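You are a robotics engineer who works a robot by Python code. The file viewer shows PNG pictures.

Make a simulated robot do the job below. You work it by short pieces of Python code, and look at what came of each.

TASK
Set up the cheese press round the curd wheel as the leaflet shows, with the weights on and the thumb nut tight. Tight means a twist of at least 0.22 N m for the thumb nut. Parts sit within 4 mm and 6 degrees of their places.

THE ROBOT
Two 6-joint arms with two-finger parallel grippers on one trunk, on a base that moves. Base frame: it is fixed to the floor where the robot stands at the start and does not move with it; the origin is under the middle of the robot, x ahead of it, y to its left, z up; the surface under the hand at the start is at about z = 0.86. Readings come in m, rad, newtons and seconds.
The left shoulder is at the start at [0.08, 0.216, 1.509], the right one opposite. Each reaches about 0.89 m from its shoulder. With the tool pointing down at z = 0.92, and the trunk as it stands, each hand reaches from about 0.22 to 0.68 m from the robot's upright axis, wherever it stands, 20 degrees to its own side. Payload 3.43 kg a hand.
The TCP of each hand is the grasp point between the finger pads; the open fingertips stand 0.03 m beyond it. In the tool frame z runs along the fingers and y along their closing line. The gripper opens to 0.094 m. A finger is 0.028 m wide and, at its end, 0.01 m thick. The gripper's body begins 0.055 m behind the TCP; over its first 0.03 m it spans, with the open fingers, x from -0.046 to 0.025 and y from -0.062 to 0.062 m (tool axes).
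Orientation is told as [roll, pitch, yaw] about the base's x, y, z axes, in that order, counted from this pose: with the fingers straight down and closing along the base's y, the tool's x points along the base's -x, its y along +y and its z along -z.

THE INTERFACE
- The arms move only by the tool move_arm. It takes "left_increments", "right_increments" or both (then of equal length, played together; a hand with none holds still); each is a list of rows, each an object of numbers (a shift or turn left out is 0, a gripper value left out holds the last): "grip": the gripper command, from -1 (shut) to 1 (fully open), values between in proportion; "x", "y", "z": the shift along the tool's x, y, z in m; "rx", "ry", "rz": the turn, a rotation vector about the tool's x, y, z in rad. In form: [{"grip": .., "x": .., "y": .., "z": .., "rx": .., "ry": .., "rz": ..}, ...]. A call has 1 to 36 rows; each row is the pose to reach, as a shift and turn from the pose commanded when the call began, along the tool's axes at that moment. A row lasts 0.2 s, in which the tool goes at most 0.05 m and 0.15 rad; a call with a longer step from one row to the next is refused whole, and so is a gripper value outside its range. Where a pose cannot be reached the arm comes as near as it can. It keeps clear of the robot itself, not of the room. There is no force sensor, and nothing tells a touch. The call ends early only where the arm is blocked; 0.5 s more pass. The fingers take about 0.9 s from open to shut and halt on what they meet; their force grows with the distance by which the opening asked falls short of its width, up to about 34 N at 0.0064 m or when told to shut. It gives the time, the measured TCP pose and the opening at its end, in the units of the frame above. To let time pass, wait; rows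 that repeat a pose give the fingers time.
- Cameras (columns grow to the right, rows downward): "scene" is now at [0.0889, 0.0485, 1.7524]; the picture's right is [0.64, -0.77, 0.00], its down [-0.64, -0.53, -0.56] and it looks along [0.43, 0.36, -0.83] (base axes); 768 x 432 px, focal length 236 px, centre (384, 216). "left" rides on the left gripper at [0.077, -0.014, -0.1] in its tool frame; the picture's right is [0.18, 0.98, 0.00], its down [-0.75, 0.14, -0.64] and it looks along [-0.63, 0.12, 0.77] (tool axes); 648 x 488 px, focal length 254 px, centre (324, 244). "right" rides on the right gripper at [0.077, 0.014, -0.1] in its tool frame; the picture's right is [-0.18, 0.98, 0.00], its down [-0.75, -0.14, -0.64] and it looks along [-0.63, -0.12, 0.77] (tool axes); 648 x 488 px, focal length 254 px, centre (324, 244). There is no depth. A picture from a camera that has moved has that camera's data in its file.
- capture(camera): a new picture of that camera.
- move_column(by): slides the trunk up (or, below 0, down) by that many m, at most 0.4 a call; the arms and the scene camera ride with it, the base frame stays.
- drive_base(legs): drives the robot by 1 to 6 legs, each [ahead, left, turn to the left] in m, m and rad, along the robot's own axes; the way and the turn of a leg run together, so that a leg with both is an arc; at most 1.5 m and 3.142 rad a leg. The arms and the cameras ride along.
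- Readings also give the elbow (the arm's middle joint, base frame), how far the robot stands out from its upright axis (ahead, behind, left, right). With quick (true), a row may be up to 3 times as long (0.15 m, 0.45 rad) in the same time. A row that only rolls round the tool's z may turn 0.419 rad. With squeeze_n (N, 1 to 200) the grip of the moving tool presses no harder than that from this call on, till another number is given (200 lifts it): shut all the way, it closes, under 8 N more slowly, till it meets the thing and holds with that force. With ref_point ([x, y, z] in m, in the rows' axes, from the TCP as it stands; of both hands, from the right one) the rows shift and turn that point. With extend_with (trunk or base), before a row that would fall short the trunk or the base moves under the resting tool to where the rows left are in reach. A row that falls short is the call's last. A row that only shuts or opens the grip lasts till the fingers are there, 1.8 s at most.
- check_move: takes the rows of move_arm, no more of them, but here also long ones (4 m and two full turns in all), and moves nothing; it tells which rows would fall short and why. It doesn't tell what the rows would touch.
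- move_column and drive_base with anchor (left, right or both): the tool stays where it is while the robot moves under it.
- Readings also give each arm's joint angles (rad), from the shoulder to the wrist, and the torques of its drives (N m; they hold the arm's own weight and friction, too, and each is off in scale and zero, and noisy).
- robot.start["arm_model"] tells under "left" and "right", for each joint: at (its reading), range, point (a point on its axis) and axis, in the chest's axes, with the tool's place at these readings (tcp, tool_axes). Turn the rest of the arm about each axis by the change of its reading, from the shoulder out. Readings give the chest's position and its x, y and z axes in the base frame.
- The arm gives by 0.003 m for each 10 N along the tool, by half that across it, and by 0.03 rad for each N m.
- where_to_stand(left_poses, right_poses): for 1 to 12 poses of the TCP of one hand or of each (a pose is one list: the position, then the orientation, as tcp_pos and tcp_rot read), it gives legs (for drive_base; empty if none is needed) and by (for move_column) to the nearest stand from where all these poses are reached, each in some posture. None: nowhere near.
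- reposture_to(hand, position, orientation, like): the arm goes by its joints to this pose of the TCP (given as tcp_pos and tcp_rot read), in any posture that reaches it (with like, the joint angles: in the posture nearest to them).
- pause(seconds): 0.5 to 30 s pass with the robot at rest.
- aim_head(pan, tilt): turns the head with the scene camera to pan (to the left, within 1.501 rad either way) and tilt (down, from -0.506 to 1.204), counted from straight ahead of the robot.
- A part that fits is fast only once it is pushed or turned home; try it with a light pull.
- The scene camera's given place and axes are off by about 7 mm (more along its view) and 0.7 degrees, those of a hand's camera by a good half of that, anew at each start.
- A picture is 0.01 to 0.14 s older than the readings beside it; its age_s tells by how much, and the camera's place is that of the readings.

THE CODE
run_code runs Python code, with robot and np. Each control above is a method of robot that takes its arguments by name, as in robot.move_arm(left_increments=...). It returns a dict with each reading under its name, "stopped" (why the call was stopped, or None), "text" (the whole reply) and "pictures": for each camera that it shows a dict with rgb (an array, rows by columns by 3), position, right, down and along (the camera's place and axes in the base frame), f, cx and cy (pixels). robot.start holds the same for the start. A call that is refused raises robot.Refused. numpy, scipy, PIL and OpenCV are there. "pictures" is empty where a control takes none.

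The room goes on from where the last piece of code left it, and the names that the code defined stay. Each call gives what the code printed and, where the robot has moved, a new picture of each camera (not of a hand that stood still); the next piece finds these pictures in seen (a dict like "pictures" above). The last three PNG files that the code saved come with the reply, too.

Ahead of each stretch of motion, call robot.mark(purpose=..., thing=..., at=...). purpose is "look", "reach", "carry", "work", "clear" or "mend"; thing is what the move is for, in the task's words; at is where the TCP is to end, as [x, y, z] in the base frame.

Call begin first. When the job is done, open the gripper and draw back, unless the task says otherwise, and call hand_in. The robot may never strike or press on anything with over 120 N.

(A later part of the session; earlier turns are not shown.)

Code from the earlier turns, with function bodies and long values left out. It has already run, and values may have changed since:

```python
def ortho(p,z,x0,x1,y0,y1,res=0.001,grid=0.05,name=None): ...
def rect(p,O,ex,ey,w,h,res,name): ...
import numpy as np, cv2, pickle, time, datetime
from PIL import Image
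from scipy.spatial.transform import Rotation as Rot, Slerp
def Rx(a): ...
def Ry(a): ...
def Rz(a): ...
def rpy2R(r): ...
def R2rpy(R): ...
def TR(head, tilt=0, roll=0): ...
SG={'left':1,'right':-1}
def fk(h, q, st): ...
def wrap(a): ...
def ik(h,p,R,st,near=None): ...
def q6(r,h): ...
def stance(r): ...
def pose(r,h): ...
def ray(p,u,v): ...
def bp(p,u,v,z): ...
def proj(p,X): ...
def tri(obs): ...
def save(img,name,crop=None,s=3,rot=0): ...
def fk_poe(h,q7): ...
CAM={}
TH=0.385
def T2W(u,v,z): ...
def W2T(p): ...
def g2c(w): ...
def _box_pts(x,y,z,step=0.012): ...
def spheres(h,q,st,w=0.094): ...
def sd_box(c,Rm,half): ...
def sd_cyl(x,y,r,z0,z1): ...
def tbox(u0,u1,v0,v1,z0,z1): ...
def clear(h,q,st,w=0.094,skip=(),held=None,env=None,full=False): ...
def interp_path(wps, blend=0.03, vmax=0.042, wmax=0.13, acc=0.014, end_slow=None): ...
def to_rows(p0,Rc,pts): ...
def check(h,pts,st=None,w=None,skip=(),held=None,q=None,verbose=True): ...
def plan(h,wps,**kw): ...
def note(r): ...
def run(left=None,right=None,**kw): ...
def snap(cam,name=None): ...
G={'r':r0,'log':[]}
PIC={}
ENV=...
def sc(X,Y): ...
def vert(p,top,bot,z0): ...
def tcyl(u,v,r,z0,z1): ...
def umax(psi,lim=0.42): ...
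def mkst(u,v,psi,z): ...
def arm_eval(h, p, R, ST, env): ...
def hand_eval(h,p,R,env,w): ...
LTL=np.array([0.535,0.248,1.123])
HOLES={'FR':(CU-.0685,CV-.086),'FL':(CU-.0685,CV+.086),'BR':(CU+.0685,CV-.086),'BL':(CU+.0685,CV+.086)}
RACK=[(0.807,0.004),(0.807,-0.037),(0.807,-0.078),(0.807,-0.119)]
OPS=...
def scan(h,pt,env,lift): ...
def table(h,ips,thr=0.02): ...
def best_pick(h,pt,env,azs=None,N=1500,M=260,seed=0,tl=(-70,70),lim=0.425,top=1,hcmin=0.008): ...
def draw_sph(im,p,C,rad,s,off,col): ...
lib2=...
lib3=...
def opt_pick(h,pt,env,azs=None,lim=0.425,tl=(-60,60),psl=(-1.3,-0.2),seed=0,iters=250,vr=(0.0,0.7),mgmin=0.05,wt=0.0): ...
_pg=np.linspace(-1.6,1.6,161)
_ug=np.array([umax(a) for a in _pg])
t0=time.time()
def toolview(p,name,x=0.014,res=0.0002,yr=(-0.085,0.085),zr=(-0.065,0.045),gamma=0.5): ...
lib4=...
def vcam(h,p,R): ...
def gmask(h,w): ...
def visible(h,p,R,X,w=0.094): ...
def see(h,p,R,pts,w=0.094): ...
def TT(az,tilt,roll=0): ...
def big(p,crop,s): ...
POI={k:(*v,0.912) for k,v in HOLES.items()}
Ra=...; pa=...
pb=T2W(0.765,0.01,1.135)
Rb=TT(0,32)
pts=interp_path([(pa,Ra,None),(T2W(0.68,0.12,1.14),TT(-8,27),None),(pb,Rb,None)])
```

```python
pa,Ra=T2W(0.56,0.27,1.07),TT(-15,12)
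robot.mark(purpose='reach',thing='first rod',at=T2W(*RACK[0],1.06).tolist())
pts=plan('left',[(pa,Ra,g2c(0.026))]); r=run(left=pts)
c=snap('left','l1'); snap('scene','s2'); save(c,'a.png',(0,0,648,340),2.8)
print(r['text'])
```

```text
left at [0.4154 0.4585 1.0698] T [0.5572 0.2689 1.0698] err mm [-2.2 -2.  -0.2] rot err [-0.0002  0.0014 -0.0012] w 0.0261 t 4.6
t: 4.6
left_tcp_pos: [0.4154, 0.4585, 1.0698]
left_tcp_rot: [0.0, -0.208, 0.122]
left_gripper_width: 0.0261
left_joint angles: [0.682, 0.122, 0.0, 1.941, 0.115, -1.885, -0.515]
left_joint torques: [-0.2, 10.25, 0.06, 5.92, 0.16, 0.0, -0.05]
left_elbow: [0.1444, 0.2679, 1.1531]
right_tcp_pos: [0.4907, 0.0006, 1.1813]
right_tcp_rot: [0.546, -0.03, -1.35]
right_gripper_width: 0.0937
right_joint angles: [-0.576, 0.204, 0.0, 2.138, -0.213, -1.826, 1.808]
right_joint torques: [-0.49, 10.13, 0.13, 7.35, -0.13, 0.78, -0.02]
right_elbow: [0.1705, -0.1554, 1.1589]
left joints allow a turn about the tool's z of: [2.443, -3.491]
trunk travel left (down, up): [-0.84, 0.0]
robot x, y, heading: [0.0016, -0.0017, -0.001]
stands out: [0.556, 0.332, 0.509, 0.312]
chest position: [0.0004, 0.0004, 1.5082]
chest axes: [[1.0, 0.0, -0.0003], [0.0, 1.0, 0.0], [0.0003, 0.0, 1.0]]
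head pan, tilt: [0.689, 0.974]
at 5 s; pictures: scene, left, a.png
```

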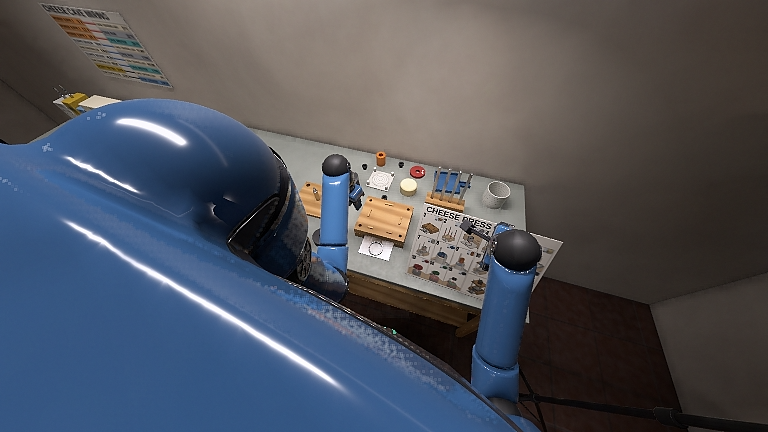

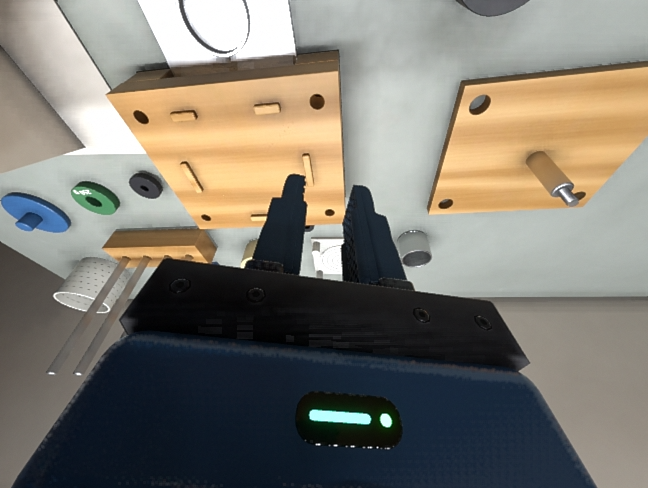

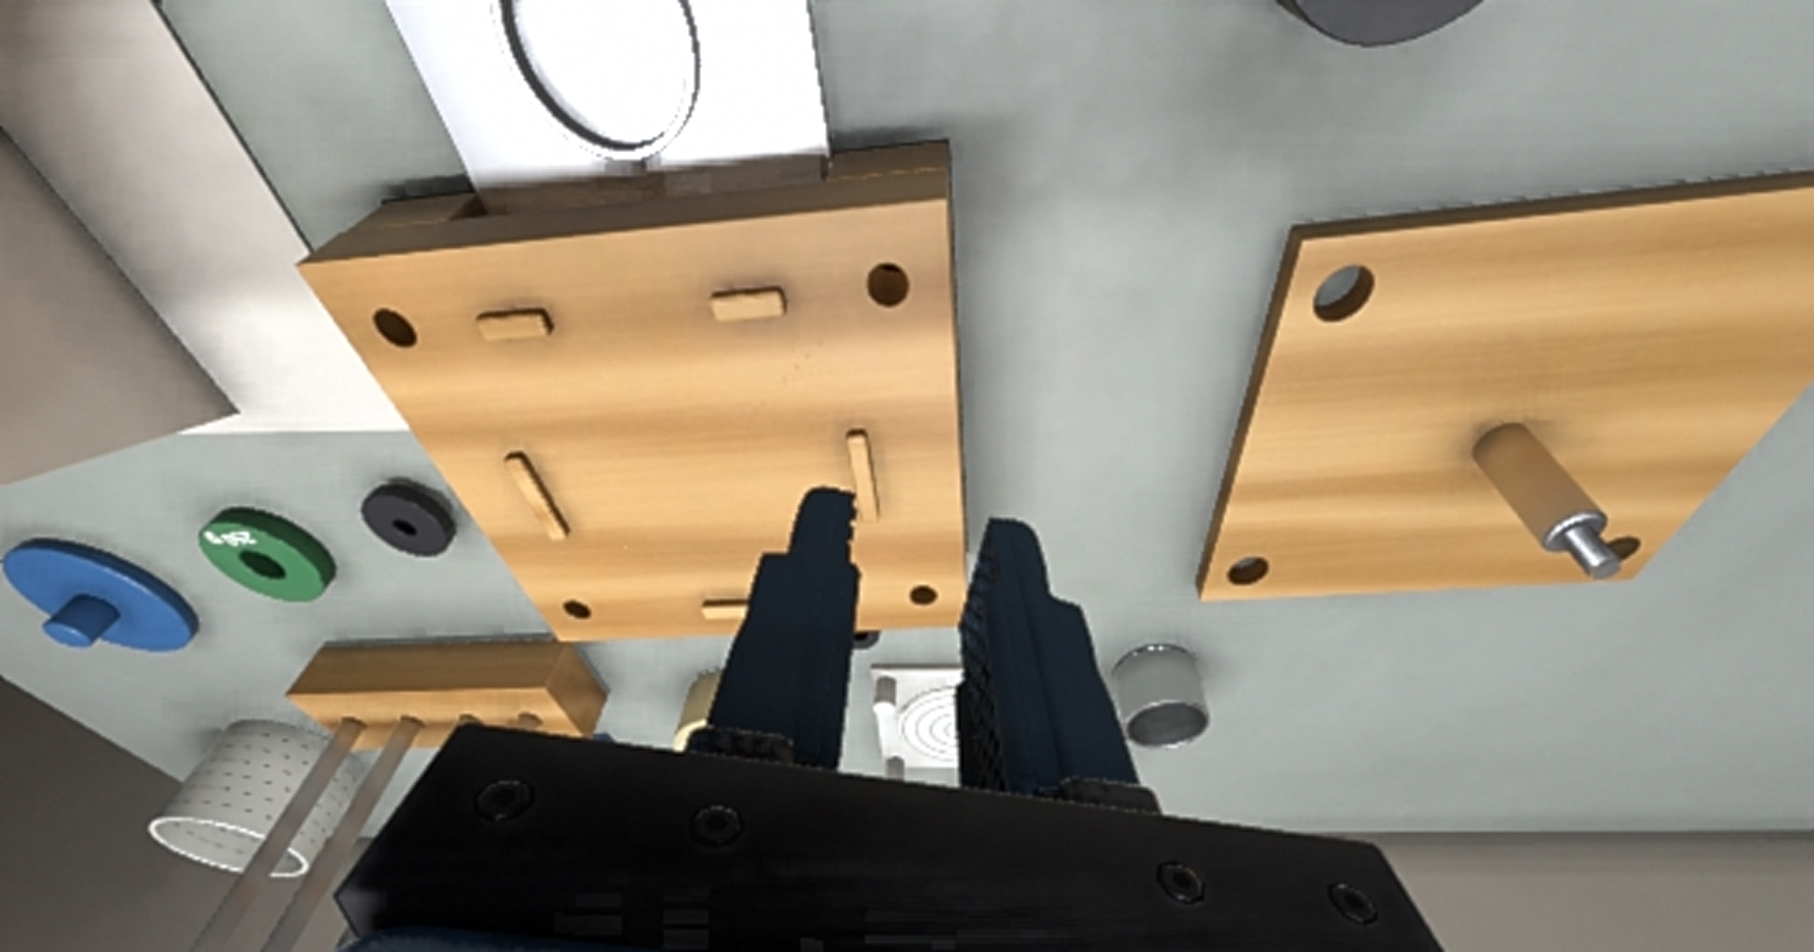

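```python
for n in ('l0','l1','r0','r1'):
    c=PIC[n]; p,R=c['tcp']; C=R.T@np.stack([c['right'],c['down'],c['along']],1)
    print(n,R.T@(c['position']-p),Rot.from_matrix(C).as_rotvec())
c=robot.capture(camera='left')['pictures']['left']; print(c['position'],PIC['l1']['position'],seen['left']['position'],c['along'],PIC['l1']['along'], np.abs(c['rgb'].astype(int)-PIC['l1']['rgb']).mean())
for h in ('left','right'): print(fk(h,q6(G['r'],h),stance(G['r']))['p']-pose(G['r'],h)[0])
save(PIC['s2'],'a.png',(290,140,540,280),6)
```

```text
l0 [ 0.0782 -0.0157 -0.099 ] [-0.5798 -0.4792  1.3271]
l1 [ 0.0776 -0.0137 -0.1002] [-0.5799 -0.481   1.3259]
r0 [ 0.078   0.0156 -0.1004] [-0.5045 -0.6093  1.6785]
r1 [ 0.0782  0.012  -0.1001] [-0.5058 -0.6085  1.6765]
[0.3212 0.4331 1.1518] [0.3212 0.4331 1.1518] [0.3212 0.4331 1.1518] [ 0.7552  0.2117 -0.6203] [ 0.7552  0.2117 -0.6203] 4.758099743641638
[0.0002 0.001  0.0002]
[-0.0009  0.0001 -0.0006]
at 5 s; pictures: a.png
```

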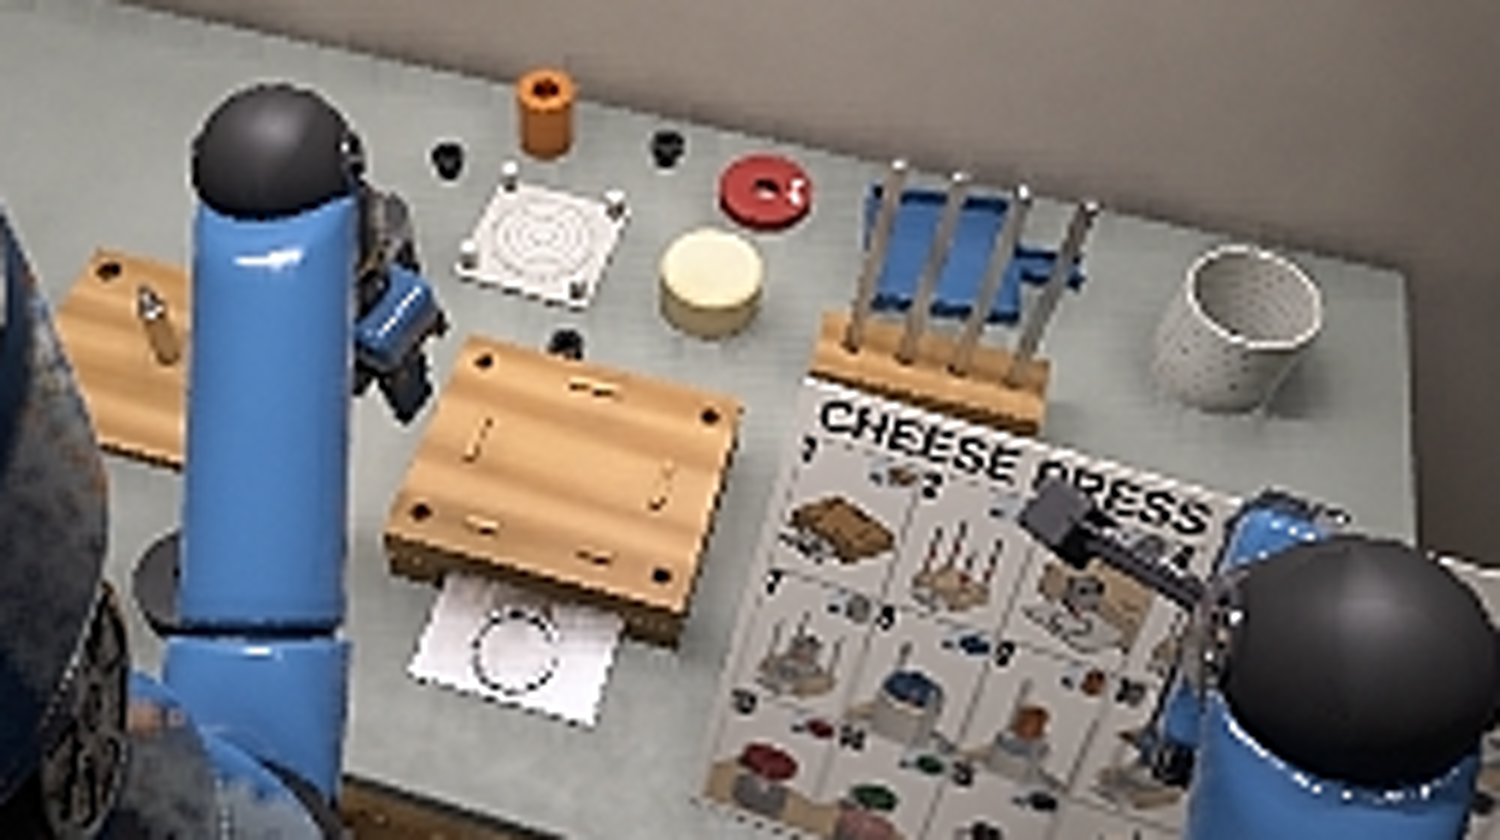

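```python
lib5=r'''
from scipy.ndimage import map_coordinates, gaussian_filter
from scipy.sparse import lil_matrix
NOM={'left':(np.array([0.0775,-0.0143,-0.0998]),Rot.from_rotvec([-0.5799,-0.4801,1.3265]).as_matrix()),'right':(np.array([0.0778,0.014,-0.1002]),Rot.from_rotvec([-0.5051,-0.6089,1.6775]).as_matrix())}
def snap(cam,name,n=5):
    cs=[robot.capture(camera=cam)['pictures'][cam] for i in range(n)]; pic=dict(cs[-1]); pic['cam']=cam
    pic['rgb']=np.round(np.mean([c['rgb'] for c in cs],0)).astype(np.uint8); rr=G['r']; pic['st']=stance(rr)
    if cam!='scene': pic['tcp']=pose(rr,cam); pic['w']=rr[cam+'_gripper_width']; pic['q']=q6(rr,cam)
    PIC[name]=pic; pickle.dump(pic,open('pic_%s.pkl'%name,'wb'))
    return pic
def setp(sig=1.0,**kw):
    for k,v in kw.items():
        if isinstance(v,tuple): PAR[k]=v[0]; PRI[k]=v
        else: PAR[k]=v; PRI[k]=(v,sig)
def toolpose(n,P=None):
    P=PAR if P is None else P; c=PIC[n]; p,R=c['tcp']
    if 'Rf' not in c:
        R2=np.stack([c['right'],c['down'],c['along']],1)@NOM[c['cam']][1].T
        c['Rf']=Rot.from_rotvec(0.5*Rot.from_matrix(R2@R.T).as_rotvec()).as_matrix()@R
    d=[P.get('%s_%d'%(n,i),0.) for i in range(6)]
    return p+d[:3],Rot.from_rotvec(d[3:]).as_matrix()@c['Rf']
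def handeye(h,P=None):
    P=PAR if P is None else P; e=[P.get('%s%d'%(h,i),0.) for i in range(6)]
    return NOM[h][0]+e[:3],Rot.from_rotvec(e[3:]).as_matrix()@NOM[h][1]
def cam(n,P=None):
    P=PAR if P is None else P; c=PIC[n]
    if c['cam']=='scene':
        A=np.stack([c['right'],c['down'],c['along']],1); e=[P.get('scene%d'%i,0.) for i in range(6)]; d=[P.get('%s_%d'%(n,i),0.) for i in range(6)]
        o=c['position']+A@e[:3]+d[:3]; A=Rot.from_rotvec(d[3:]).as_matrix()@A@Rot.from_rotvec(e[3:]).as_matrix()
        return dict(position=o,right=A[:,0],down=A[:,1],along=A[:,2],f=c['f'],cx=c['cx'],cy=c['cy'],rgb=c['rgb'])
    p,R=toolpose(n,P); t,C=handeye(c['cam'],P); A=R@C
    return dict(position=p+R@t,right=A[:,0],down=A[:,1],along=A[:,2],f=c['f']*(1+P.get(c['cam']+'f',0.)),cx=c['cx'],cy=c['cy'],rgb=c['rgb'],tcp=(p,R))
_CC={}
def ev(e,P):
    if not isinstance(e,str): return e
    if e not in _CC: _CC[e]=compile(e,'e','eval')
    return eval(_CC[e],{'np':np},P)
# a curve: (kind, frame, args). frame: None (table), 'tool', or (u,v,yaw) expressions
def curve(cv,ts,P,c):
    kind,fr,a=cv[:3]; a=[ev(x,P) for x in a]
    if fr is None: A=Rz(TH); o=np.zeros(3)
    elif fr=='tool': o,A=c['tcp']
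    elif fr[0]=='held': o,A=c['tcp']; o=o+A@np.array([ev(x,P) for x in fr[1]]); A=A@fr[2]@Rot.from_rotvec([ev(x,P) for x in fr[3]]).as_matrix()
    else: f=[ev(x,P) for x in fr]; o=T2W(f[0],f[1],0); A=Rz(TH+f[2])
    if kind=='circ':
        th=np.radians(ts); X=np.stack([a[0]+a[3]*np.cos(th),a[1]+a[3]*np.sin(th),a[2]+0*th],1)
    elif kind=='line': X=np.array(a[:3])+np.asarray(ts)[:,None]*(np.array(a[3:])-np.array(a[:3]))
    elif kind=='sil':   # u,v,r,z0,z1,side
        k=(c['position']-o)@A; d=k[:2]-a[:2]; L=np.hypot(*d); ang=np.arctan2(d[1],d[0])+a[5]*np.arccos(min(1,a[2]/L))
        X=np.stack([a[0]+a[2]*np.cos(ang)+0*ts,a[1]+a[2]*np.sin(ang)+0*ts,a[3]+ts*(a[4]-a[3])],1)
    elif kind=='arc':   # circle, angles counted from the direction toward the camera
        k=(c['position']-o)@A; th=np.radians(ts)+np.arctan2(k[1]-a[1],k[0]-a[0]); X=np.stack([a[0]+a[3]*np.cos(th),a[1]+a[3]*np.sin(th),a[2]+0*th],1)
    return o+X@A.T
def addobs(n,key,kind,fr,args,t=None,N=None,wt=1.0,mask=True):
    t=t or ((0,360) if kind in('circ','arc') else (0.06,0.94)); cv=(kind,fr,args); c=cam(n)
    if N is None:
        uv=proj(c,curve(cv,np.linspace(*t,30),PAR,c)); N=int(np.clip(np.linalg.norm(np.diff(uv,axis=0),axis=1).sum()/2.5,6,40))
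    OBS[n,key]=dict(pic=n,cv=cv,ts=np.linspace(*t,N,endpoint=(t[1]-t[0])<359),wt=wt,mask=mask)
    if n+'_0' not in PAR:
        for i in range(6): setp(**{'%s_%d'%(n,i):(0.,(0.0005 if i<3 else 0.001)*(2 if PIC[n]['cam']=='scene' else 1))})
def match(o,rng=3.0,thr=6):
    n=o['pic']; c=cam(n); ts=o['ts']; dt=1e-3*(np.ptp(ts)+1e-9)
    uv=proj(c,curve(o['cv'],ts,PAR,c)); tg=proj(c,curve(o['cv'],ts+dt,PAR,c))-uv; tg/=np.linalg.norm(tg,axis=1)[:,None]+1e-12; nm=np.stack([-tg[:,1],tg[:,0]],1)
    pic=PIC[n]
    if 'sm' not in pic:
        pic['sm']=gaussian_filter(pic['rgb'].astype(np.float32),(0.6,0.6,0)); pic['gm']=gmask(pic['cam'],pic['w']) if pic['cam']!='scene' else np.zeros(pic['rgb'].shape[:2],np.uint8)
    s=np.arange(-rng-1,rng+1.01,0.125); Q=uv[:,None]+s[None,:,None]*nm[:,None]-0.5
    I=np.mean([np.stack([map_coordinates(pic['sm'][...,k],[Q[...,1]+j*tg[:,1:2],Q[...,0]+j*tg[:,0:1]],order=1,mode='nearest') for k in range(3)],-1) for j in (-0.7,0,0.7)],0)
    g=np.linalg.norm(I[:,8:]-I[:,:-8],axis=-1); g=gaussian_filter(g,(0,1.5)); ss=s[4:-4]
    pk=np.zeros_like(g,bool); pk[:,1:-1]=(g[:,1:-1]>=g[:,:-2])&(g[:,1:-1]>g[:,2:])
    sc=np.where(pk,g*np.exp(-0.5*(ss/(rng*0.8))**2),0); i=sc.argmax(1); ar=np.arange(len(ts))
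    H,W=pic['rgb'].shape[:2]; ok=(g[ar,i]>thr)&pk[ar,i]&(uv[:,0]>2)&(uv[:,0]<W-2)&(uv[:,1]>2)&(uv[:,1]<H-2)
    if o['mask']: iu=np.clip(uv.astype(int),0,[W-1,H-1]); ok&=pic['gm'][iu[:,1],iu[:,0]]==0
    o['m']=(ts[ok],(uv+ss[i][:,None]*nm)[ok],nm[ok])
def resid(o,P,c):
    ts,uv,nm=o['m']
    if len(ts)==0: return np.zeros(0)
    return ((proj(c,curve(o['cv'],ts,P,c))-uv)*nm).sum(1)
def deps(o):
    names=set()
    def walk(x):
        if isinstance(x,str):
            try: names.update(compile(x,'e','eval').co_names)
            except: pass
        elif isinstance(x,(tuple,list)):
            for y in x: walk(y)
    walk(o['cv'][1:]); return {k for k in names if k in PAR}
def camdeps(n):
    h=PIC[n]['cam']; return {k for k in ['%s%d'%(h,i) for i in range(6)]+[h+'f']+['%s_%d'%(n,i) for i in range(6)] if k in PAR}
def solve(keys=None,free=None,rngs=(4,2.5,1.5),calib=False,pics=(),show=True,sig=0.35):
    ks=[k for k in OBS if keys is None or (keys(k) if callable(keys) else k in keys)]; os_=[OBS[k] for k in ks]
    dp=[deps(o)|camdeps(o['pic']) for o in os_]
    if free is None:
        free=set().union(*[deps(o) for o in os_])
        if calib: free=set().union(*dp)
    free=set(free)
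    for n in pics: free|={'%s_%d'%(n,i) for i in range(6)}
    free=sorted(k for k in free if k in PAR and PRI[k][1]>0); ix={k:i for i,k in enumerate(free)}
    for rg in rngs:
        for o in os_:
            if rg and not o.get('fixed'): match(o,rg)
        for it in range(4):
            cams={n:cam(n) for n in {o['pic'] for o in os_}}; dc={}
            Hm=np.diag([1/PRI[k][1]**2 for k in free]); b=np.array([-(PAR[k]-PRI[k][0])/PRI[k][1]**2 for k in free])
            for o,d in zip(os_,dp):
                n=o['pic']; r=resid(o,PAR,cams[n]); o['res']=r
                if len(r)==0: continue
                kk=[k for k in d if k in ix]; J=np.zeros((len(r),len(kk))); cd=camdeps(n)
                for j,k in enumerate(kk):
                    v=PAR[k]; PAR[k]=v+1e-6
                    if k in cd and (n,k) not in dc: dc[n,k]=cam(n)
                    J[:,j]=(resid(o,PAR,dc[n,k] if k in cd else cams[n])-r)/1e-6; PAR[k]=v
                sc=max(0.5,(rg or 1.5)*0.35); w=o['wt']/sig**2/(1+(r/sc)**2)*min(1,10/len(r)); ii=[ix[k] for k in kk]
                Hm[np.ix_(ii,ii)]+=J.T@(w[:,None]*J); b[ii]-=J.T@(w*r)
            dx=np.linalg.solve(Hm,b)
            for k,v in zip(free,dx): PAR[k]+=float(v)
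    sd=dict(zip(free,np.sqrt(np.diag(np.linalg.inv(Hm))))); SD.update(sd)
    for h in ('left','right'): CAM[h]=handeye(h)
    if show:
        r=np.concatenate([o['res'] for o in os_]); print('edges',len(r),'median |res| px %.2f'%np.median(np.abs(r)),'bad:',[(k,len(o['res']),round(float(np.median(np.abs(o['res']))),1)) for k,o in zip(ks,os_) if len(o['res']) and np.median(np.abs(o['res']))>0.7])
        print('  '.join('%s=%.4f(%.1f)'%(k,PAR[k],sd[k]*1000) for k in free if not (k[-2:-1]=='_' and k[-1].isdigit())))
def overlay(n,crop=None,s=3,name='a.png',extra=(),gamma=1.0,keys=None):
    c=cam(n); crop=crop or (0,0,648,340); im=big(c,crop,s); off=np.array(crop[:2])
    if gamma!=1: im=(255*(im/255.)**gamma).astype(np.uint8)
    def poly(X,col): cv2.polylines(im,[np.round(np.clip((proj(c,X)-off)*s-0.5,-1e4,1e4)*8).astype(np.int32)],False,col,1,cv2.LINE_AA,3)
    for k,o in OBS.items():
        if o['pic']!=n or (keys is not None and not keys(k)): continue
        t=o['ts']; poly(curve(o['cv'],np.linspace(t[0],t[-1],50),PAR,c),(0,255,0))
        if 'm' in o:
            for q in o['m'][1]: cv2.circle(im,tuple(np.round((q-off)*s-0.5).astype(int).tolist()),1,(255,0,0),-1)
    for e in extra:
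        if isinstance(e,np.ndarray): poly(e,(0,255,255))
        else: poly(curve(e,np.linspace(0,360,60) if e[0] in('circ','arc') else np.linspace(0,1,10),PAR,c),(0,255,255))
    if name: Image.fromarray(im).save(name)
    return im
def BP(n,x,y,z): return W2T(bp(cam(n),x,y,z))
def TRI(*obs):
    X,e=tri([(cam(n),u,v) for n,u,v in obs]); return W2T(X),e
def tortho(n,z,u0,u1,v0,v1,res=0.0004,grid=0.02,name='a.png',gamma=1.0):
    p=cam(n); us=np.arange(u1,u0,-res); vs=np.arange(v1,v0,-res); V,U=np.meshgrid(vs,us)
    W=np.stack([U,V,np.full_like(U,z)],-1)@Rz(TH).T; uv=(proj(p,W)-0.5).astype(np.float32); uv[(W-p['position'])@p['along']<0.01]=-100
    im=cv2.remap(np.ascontiguousarray(p['rgb']),uv[...,0],uv[...,1],cv2.INTER_CUBIC)
    if gamma!=1: im=(255*(im/255.)**gamma).astype(np.uint8)
    if grid:
        for u in np.arange(np.ceil(u0/grid)*grid,u1,grid):
            r=int(round((u1-u)/res)); cv2.putText(im,'%.2f'%u,(2,r+4),0,0.4,(255,0,255),1)
            for v in np.arange(np.ceil(v0/grid)*grid,v1,grid): cv2.drawMarker(im,(int(round((v1-v)/res)),r),(255,0,255),cv2.MARKER_CROSS,4,1)
        for v in np.arange(np.ceil(v0/grid)*grid,v1,grid): cv2.putText(im,'%.2f'%v,(int(round((v1-v)/res))-14,12),0,0.4,(255,0,255),1)
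    if name: Image.fromarray(im).save(name)
    return im
def dump(): pickle.dump((PAR,PRI,OBS,G['log']),open('state.pkl','wb'))
'''
open('lib5.py','w').write(lib5); exec(lib5)
PAR={};PRI={};OBS={};SD={}
for h in ('left','right'):
    for i in range(6): setp(**{'%s%d'%(h,i):(0.,0.004 if i<3 else 0.007)})
for i in range(6): setp(**{'scene%d'%i:(0.,0.007 if i<3 else 0.012)})
snap('left','l1'); snap('scene','s2'); snap('right','r1')
k=2.8
for nm,uv in dict(FR=(395,327),FL=(887,285),BR=(576,609),BL=(923,595),cFR=(298,264),cFL=(947,198),cBR=(560,641)).items(): print(nm,BP('l1',uv[0]/k,uv[1]/k,0.912))
print(TRI(('l1',395/k,327/k),('l0',53,221)),TRI(('l1',298/k,264/k),('l0',13,204)),TRI(('l1',947/k,198/k),('l0',240,153)))
print('bottom FL corner',TRI(('l1',949/k,141/k),('l0',256.5,130.5)))
print('plate',TRI(('l1',1343/k,293/k),('l0',342.5,176)),TRI(('l1',1247/k,570/k),('l0',363,272.5)),TRI(('l1',1300/k,240/k),('l0',318,162)))
Image.fromarray(np.hstack([tortho('l1',0.912,0.44,0.76,0.04,0.32,name=None),tortho('l0',0.912,0.44,0.76,0.04,0.32,name=None)])).save('a.png')
```

```text
FR [0.5595 0.0874 0.912 ]
FL [0.5572 0.2569 0.912 ]
BR [0.6966 0.0882 0.912 ]
BL [0.6948 0.2594 0.912 ]
cFR [0.5383 0.0687 0.912 ]
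cFL [0.5346 0.2768 0.912 ]
cBR [0.7194 0.0689 0.912 ]
(array([0.5583, 0.0885, 0.9128]), [array([-0.1, -0.9]), array([0.2, 0.9])]) (array([0.5372, 0.0698, 0.9125]), [array([-0.1, -1.2]), array([0.2, 1.2])]) (array([0.534 , 0.2768, 0.9132]), [array([-0. , -0.4]), array([0.1, 0.4])])
bottom FL corner (array([0.5345, 0.2774, 0.857 ]), [array([ 0. , -0.6]), array([0.1, 0.7])])
plate (array([0.5224, 0.3496, 1.0102]), [array([-0.6, -4.2]), array([0.9, 3.3])]) (array([0.5949, 0.3535, 0.9972]), [array([ -4.2, -10.2]), array([4. , 7.3])]) (array([0.5158, 0.3413, 1.0063]), [array([-0.1, -1.2]), array([0.2, 1. ])])
at 5 s; pictures: a.png
```

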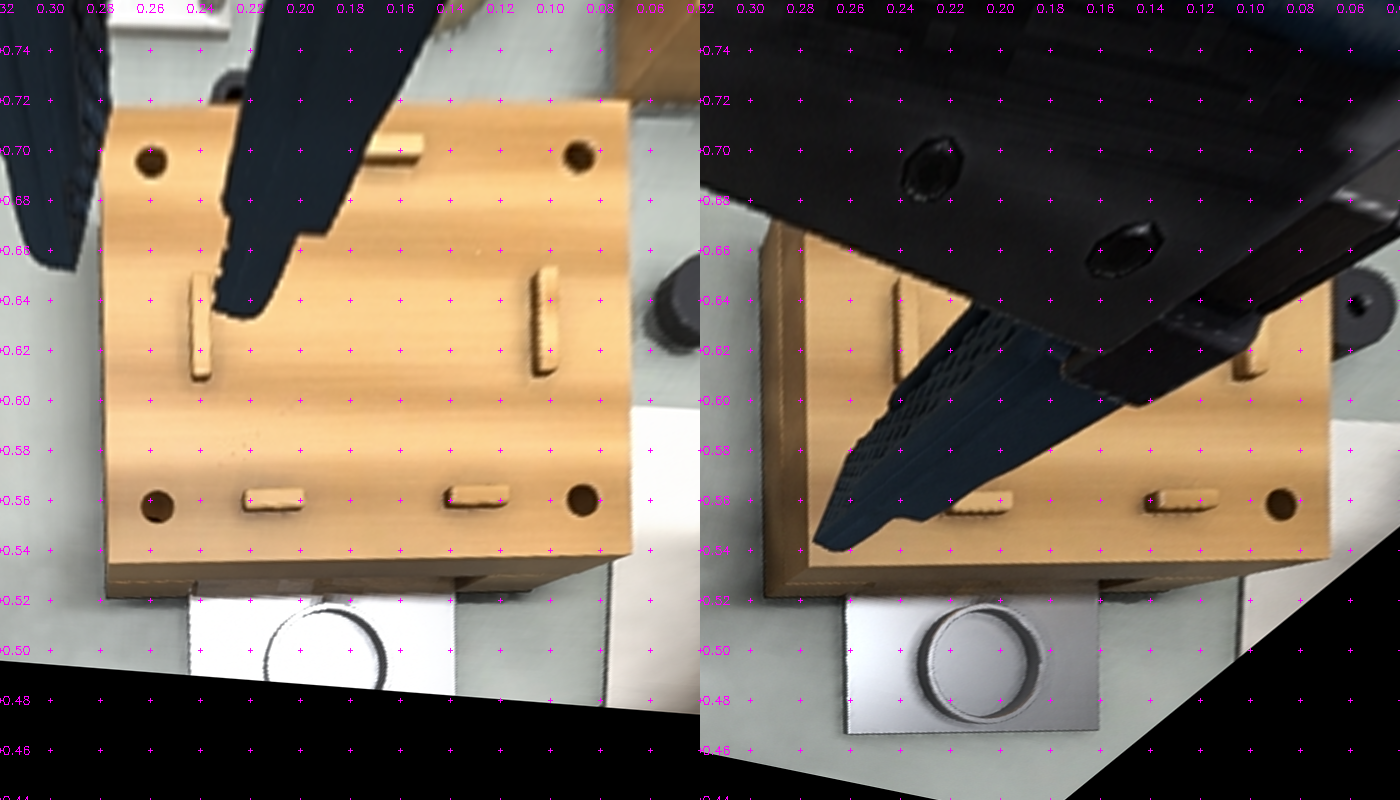

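```python
ims=[big(PIC[n],(290,140,440,270),4) for n in ('s0','s1','s2')]
Image.fromarray(np.hstack(ims)).save('a.png')
Image.fromarray(np.hstack([tortho(n,0.872,0.40,0.90,0.28,0.72,0.0007,0.05,name=None) for n in ('l0','l1')])).save('b.png')
```

```text
at 5 s; pictures: a.png, b.png
```

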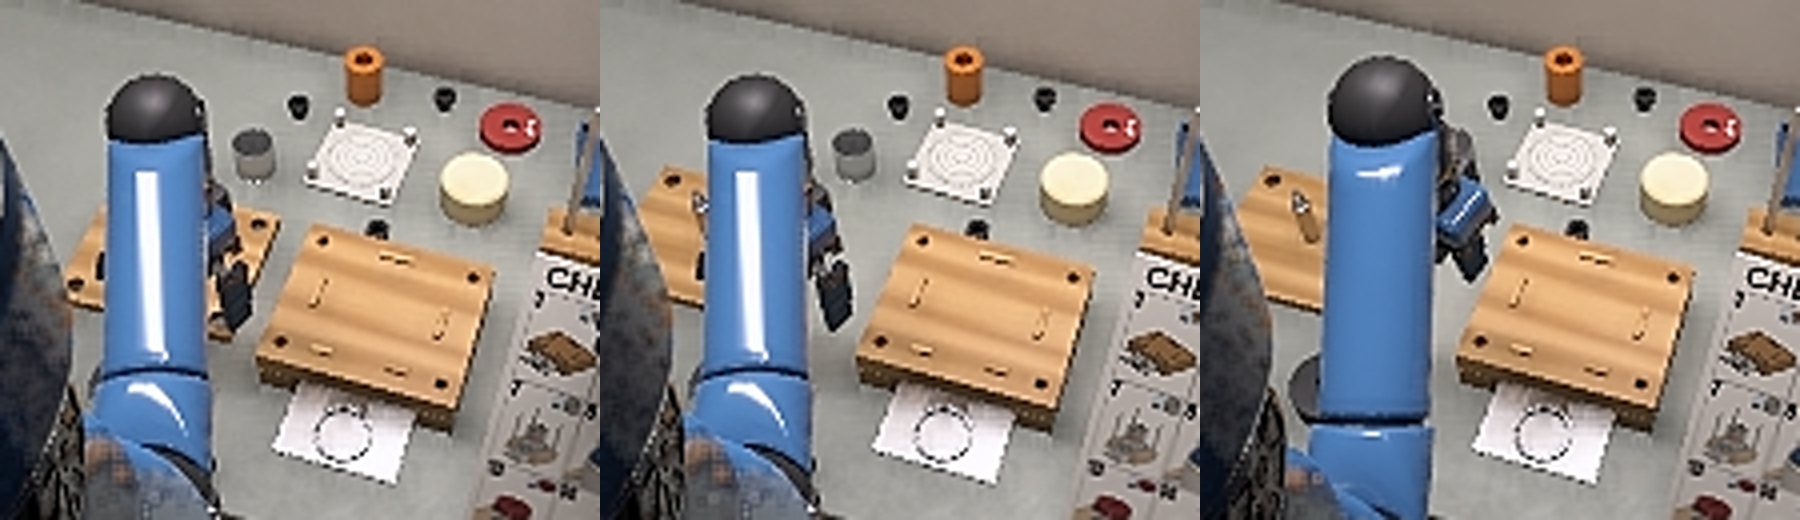

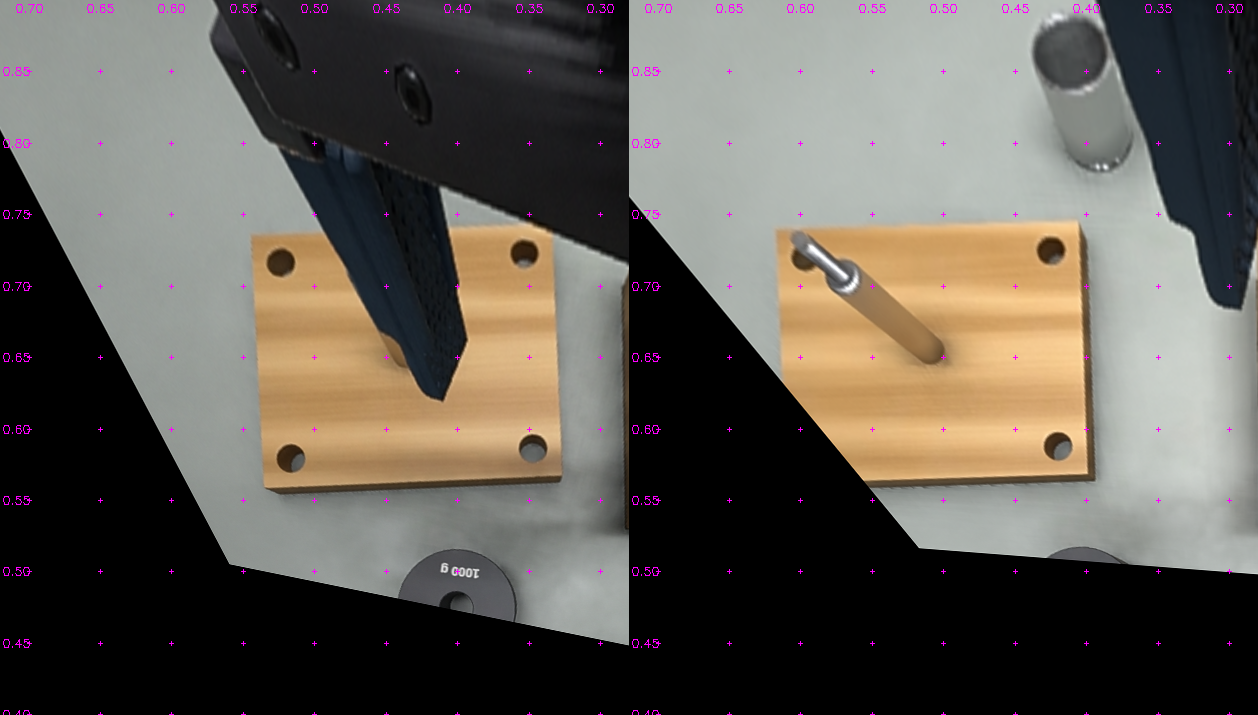

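```python
setp(0.01,bu=0.627,bv=0.173,bz=0.9125,hx=0.0685,hy=0.085,hr=0.0065,bx=0.0905,by=0.1045); setp(byaw=(0.002,0.03),tz=(0.858,0.004))
BF=('bu','bv','byaw'); HS={'FR':(-1,-1),'FL':(-1,1),'BR':(1,-1),'BL':(1,1)}
def addbase(n,holes,edges):
    for k in holes: addobs(n,'hole'+k,'circ',BF,('%d*hx'%HS[k][0],'%d*hy'%HS[k][1],'bz','hr'))
    E={'F':('-bx','-by','bz','-bx','by','bz'),'B':('bx','-by','bz','bx','by','bz'),'R':('-bx','-by','bz','bx','-by','bz'),'L':('-bx','by','bz','bx','by','bz'),'Lb':('-bx','by','tz','bx','by','tz'),'vFL':('-bx','by','tz','-bx','by','bz'),'vFR':('-bx','-by','tz','-bx','-by','bz')}
    for k in edges:
        t=None
        if isinstance(k,tuple): k,t=k
        addobs(n,'base'+k,'line',BF,E[k],t)
addbase('l1',HS,['F','B','R','L','vFL','vFR']); addbase('l0',['FR'],['F','R','L','Lb','vFL','vFR'])
setp(0.003,f_x=0.0135,f_t=0.0098,f_z=0.03,f_i=0.0); PRI['f_x']=(0.0137,0.0005);PRI['f_z']=(0.0298,0.0004);PRI['f_t']=(0.0098,0.0005);PRI['f_i']=(0.0,0.0005)
def addfingers(n):
    w=PIC[n]['w']/2
    for s in (1,-1):
        yi='%d*(%f+f_i)'%(s,w); yo='%d*(%f+f_t)'%(s,w)
        addobs(n,'ftip%d'%s,'line','tool',('f_x',yi,'f_z','f_x',yo,'f_z'),(0.3,0.7),4,mask=False,wt=0.5)
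        addobs(n,'fout%d'%s,'line','tool',('f_x',yo,0.006,'f_x',yo,0.022),(0,1),6,mask=False,wt=0.5)
        if w>0.03 or s*SG[PIC[n]['cam']]>0:
            addobs(n,'fend%d'%s,'line','tool',('-f_x',yi,'f_z','f_x',yi,'f_z'),(0.15,0.85),8,mask=False,wt=0.5)
            addobs(n,'ffar%d'%s,'line','tool',('-f_x',yi,0.005,'-f_x',yi,0.026),(0,1),6,mask=False,wt=0.5)
for n in ('l0','l1','r1'): addfingers(n)
PAR['left0']=-0.002;PAR['left2']=-0.002; PAR['right1']=0.005
a=overlay('l0',(170,140,470,290),3,None,gamma=0.6); b=overlay('l1',(170,140,470,290),3,None,gamma=0.6); c=overlay('r1',(170,140,470,290),3,None,gamma=0.8)
Image.fromarray(np.vstack([a,b,c])).save('a.png')
```

```text
at 5 s; pictures: a.png
```

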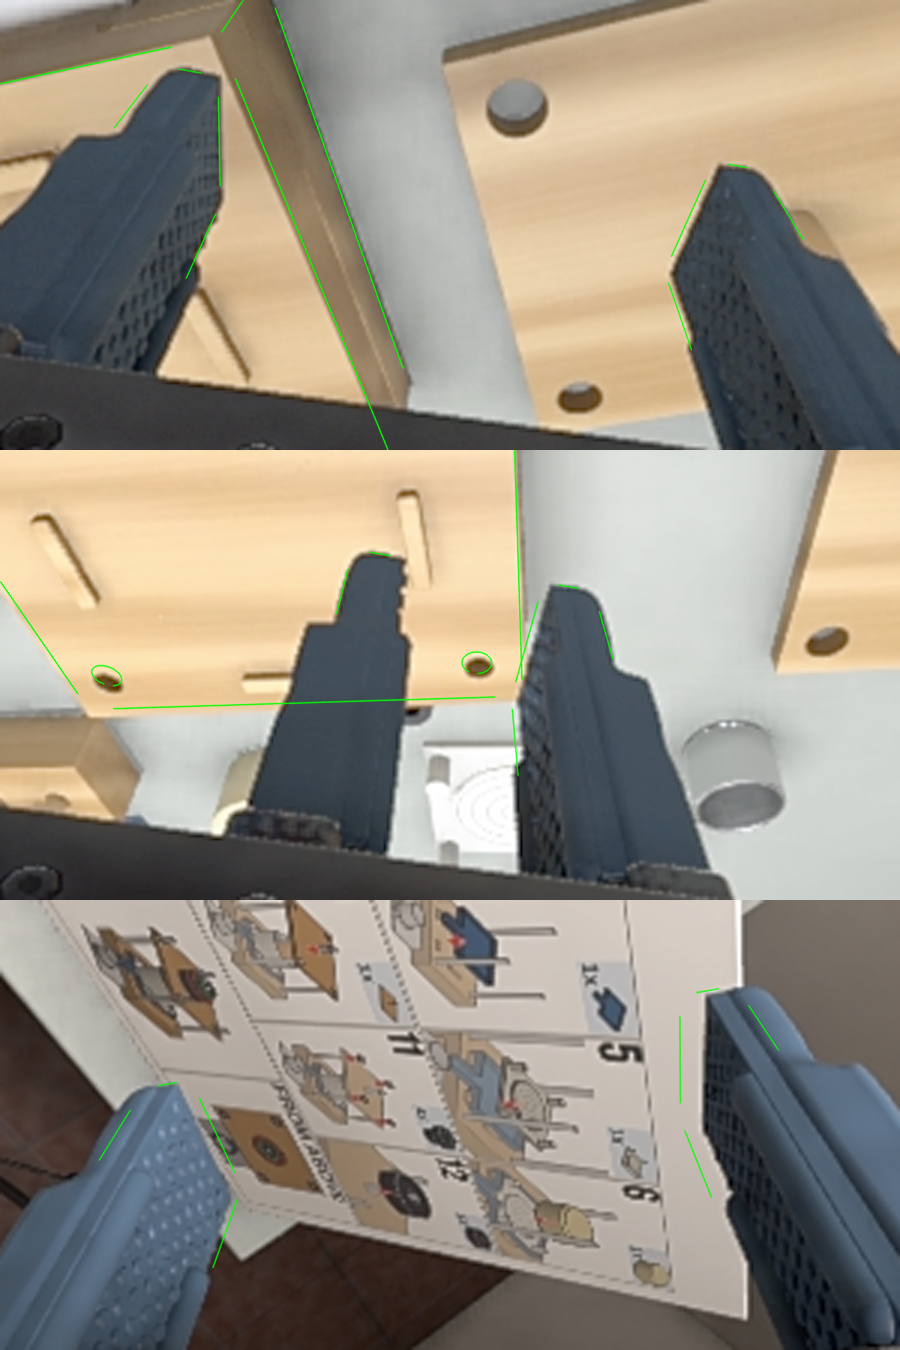

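```python
PAR['right1']=0.0035;PAR['right2']=0.0035
solve(lambda k:k[1].startswith('f'),free=['left0','left1','left2','right0','right1','right2'],rngs=(8,5,3))
solve(lambda k:not k[1].startswith('f'),rngs=(6,4))
solve(calib=True,rngs=(4,3,2,1.5))
a=overlay('l0',(170,140,470,290),3,None,gamma=0.6); b=overlay('l1',(170,140,470,290),3,None,gamma=0.6); c=overlay('r1',(170,140,470,290),3,None,gamma=0.8)
Image.fromarray(np.vstack([a,b,c])).save('a.png')
overlay('l1',(90,30,370,240),4,'b.png');
```

```text
edges 129 median |res| px 0.51 bad: [(('l0', 'fout1'), 6, 1.2), (('l0', 'ftip-1'), 4, 1.0), (('l1', 'fend1'), 8, 0.7), (('l1', 'ffar1'), 6, 0.7), (('l1', 'fout-1'), 6, 1.9), (('r1', 'ftip-1'), 4, 0.7), (('r1', 'ffar-1'), 6, 0.8)]
left0=-0.0022(0.1)  left1=-0.0007(0.0)  left2=-0.0015(0.2)  right0=-0.0039(0.1)  right1=0.0029(0.1)  right2=0.0087(0.2)
edges 389 median |res| px 0.41 bad: [(('l1', 'basevFL'), 7, 1.7), (('l1', 'basevFR'), 13, 1.3), (('l0', 'holeFR'), 18, 1.0), (('l0', 'baseF'), 40, 1.2)]
bu=0.6282(0.2)  bv=0.1728(0.1)  bx=0.0908(0.1)  by=0.1043(0.1)  byaw=0.0151(0.4)  bz=0.9149(0.2)  hr=0.0063(0.1)  hx=0.0687(0.1)  hy=0.0846(0.1)  tz=0.8546(0.5)
edges 514 median |res| px 0.13 bad: [(('l1', 'basevFL'), 7, 1.3), (('l1', 'fout-1'), 6, 0.7)]
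bu=0.6250(1.2)  bv=0.1709(1.1)  bx=0.0901(0.7)  by=0.1055(0.8)  byaw=0.0149(1.8)  bz=0.9170(1.6)  f_i=0.0009(0.1)  f_t=0.0103(0.1)  f_x=0.0137(0.1)  f_z=0.0298(0.4)  hr=0.0064(0.1)  hx=0.0682(0.5)  hy=0.0855(0.6)  left0=-0.0019(0.3)  left1=0.0010(0.3)  left2=-0.0051(0.6)  left3=0.0121(1.7)  left4=0.0079(1.4)  left5=0.0023(1.7)  right0=-0.0026(0.7)  right1=0.0023(0.8)  right2=0.0068(0.7)  right3=-0.0040(4.6)  right4=-0.0024(6.1)  right5=-0.0050(3.1)  tz=0.8575(2.2)
at 5 s; pictures: a.png, b.png
```

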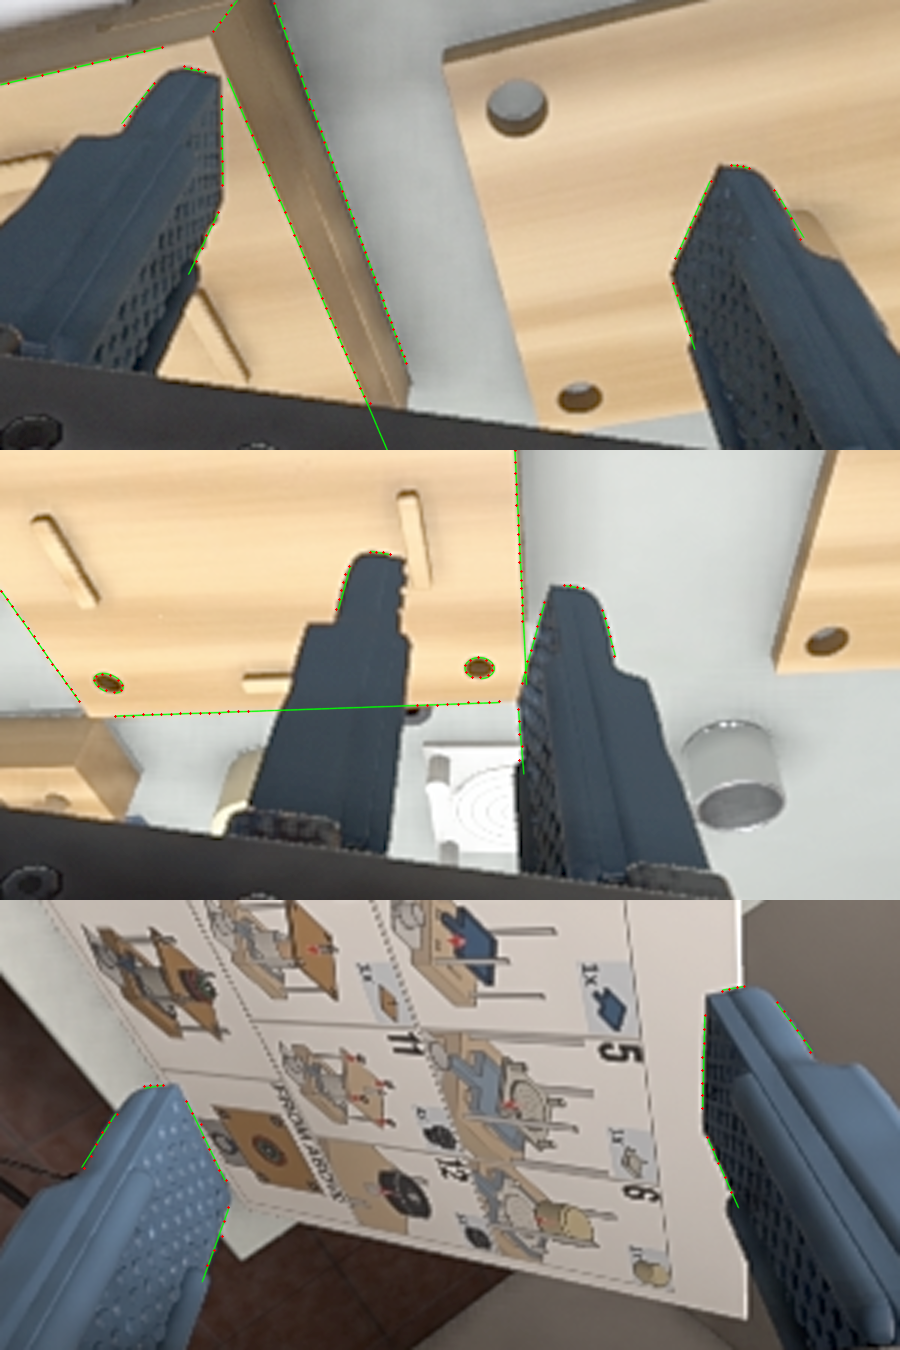

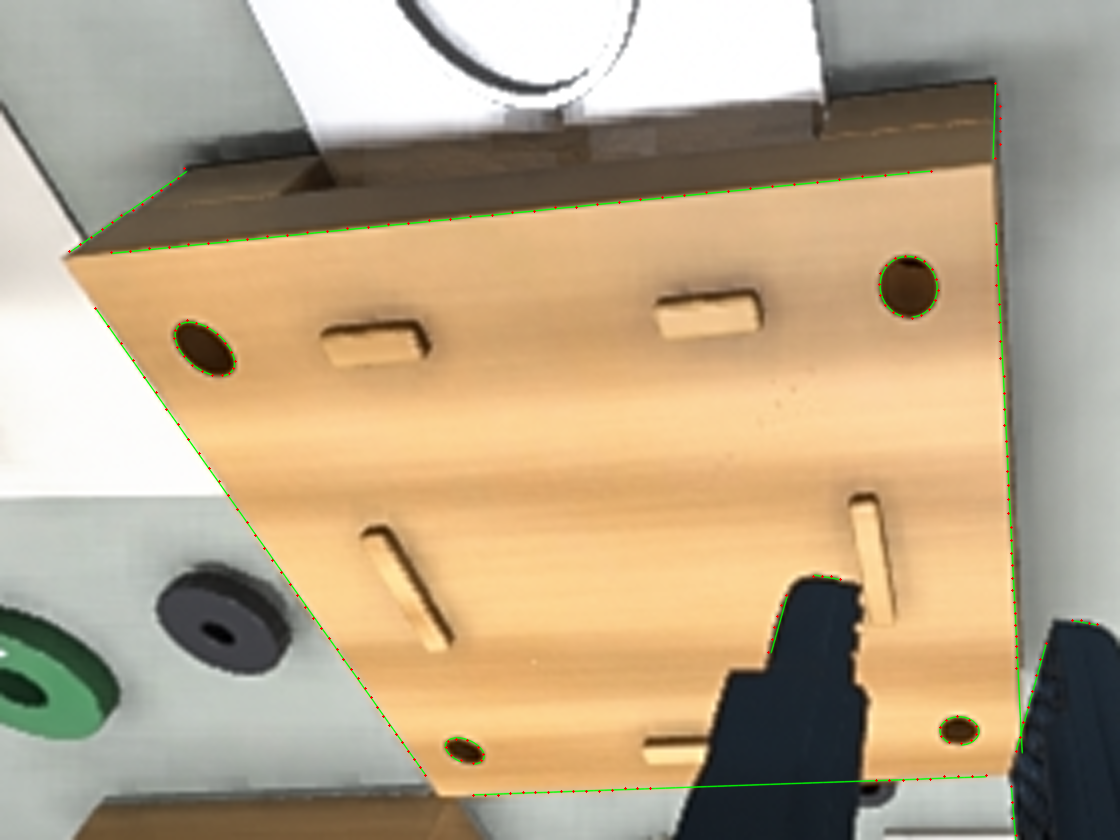

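```python
def go(wps,h='left',chk=True,skip=(),held=None,w=None,minclear=0.004,kw={},**pk):
    pts=plan(h,wps,**pk)
    if chk:
        mg,cl,dq,q=check(h,pts,skip=skip,held=held,w=w)
        assert mg>0.015 and cl>minclear and dq<0.5,'path not safe'
    return run(**{h:pts},**kw)
for i in (3,4): 
    print(TRI(('l1',*{4:(51,373),3:(79,373.5)}[i]),('s2',*sc(*{4:(992,240),3:(913,223)}[i]))))
pb=T2W(0.768,0.004,1.13);Rb=TT(0,32)
r=go([(T2W(0.68,0.12,1.135),TT(-8,27),None),(pb,Rb,None)],blend=0.06)
c=snap('left','l2'); save(c,'a.png',(0,0,648,340),2.8)
```

```text
(array([ 0.8021, -0.0776,  1.0949]), [array([0.4, 0.6]), array([0.6, 2. ])])
(array([ 0.8025, -0.1195,  1.0953]), [array([0.3, 0.6]), array([0.5, 1.8])])
left rows 11 joint margin (0.134, 0, array([ 0.6496,  0.1287,  1.9449,  0.1164, -1.8727, -0.4728])) max dq (0.11, 8) 
  clear [(0.0256, 'fing', 'rack1', 10), (0.0272, 'fing', 'rack2', 10), (0.0352, 'cam', 'leaflet', 8), (0.0581, 'fing', 'rack3', 10), (0.0635, 'body', 'leaflet', 5)]
left at [0.7124 0.2952 1.1325] T [0.7711 0.006  1.1325] err mm [2.1 3.1 2.5] rot err [ 0.0002 -0.0026  0.0025] w 0.0261 t 7.3
at 7 s; pictures: scene, left, a.png
```

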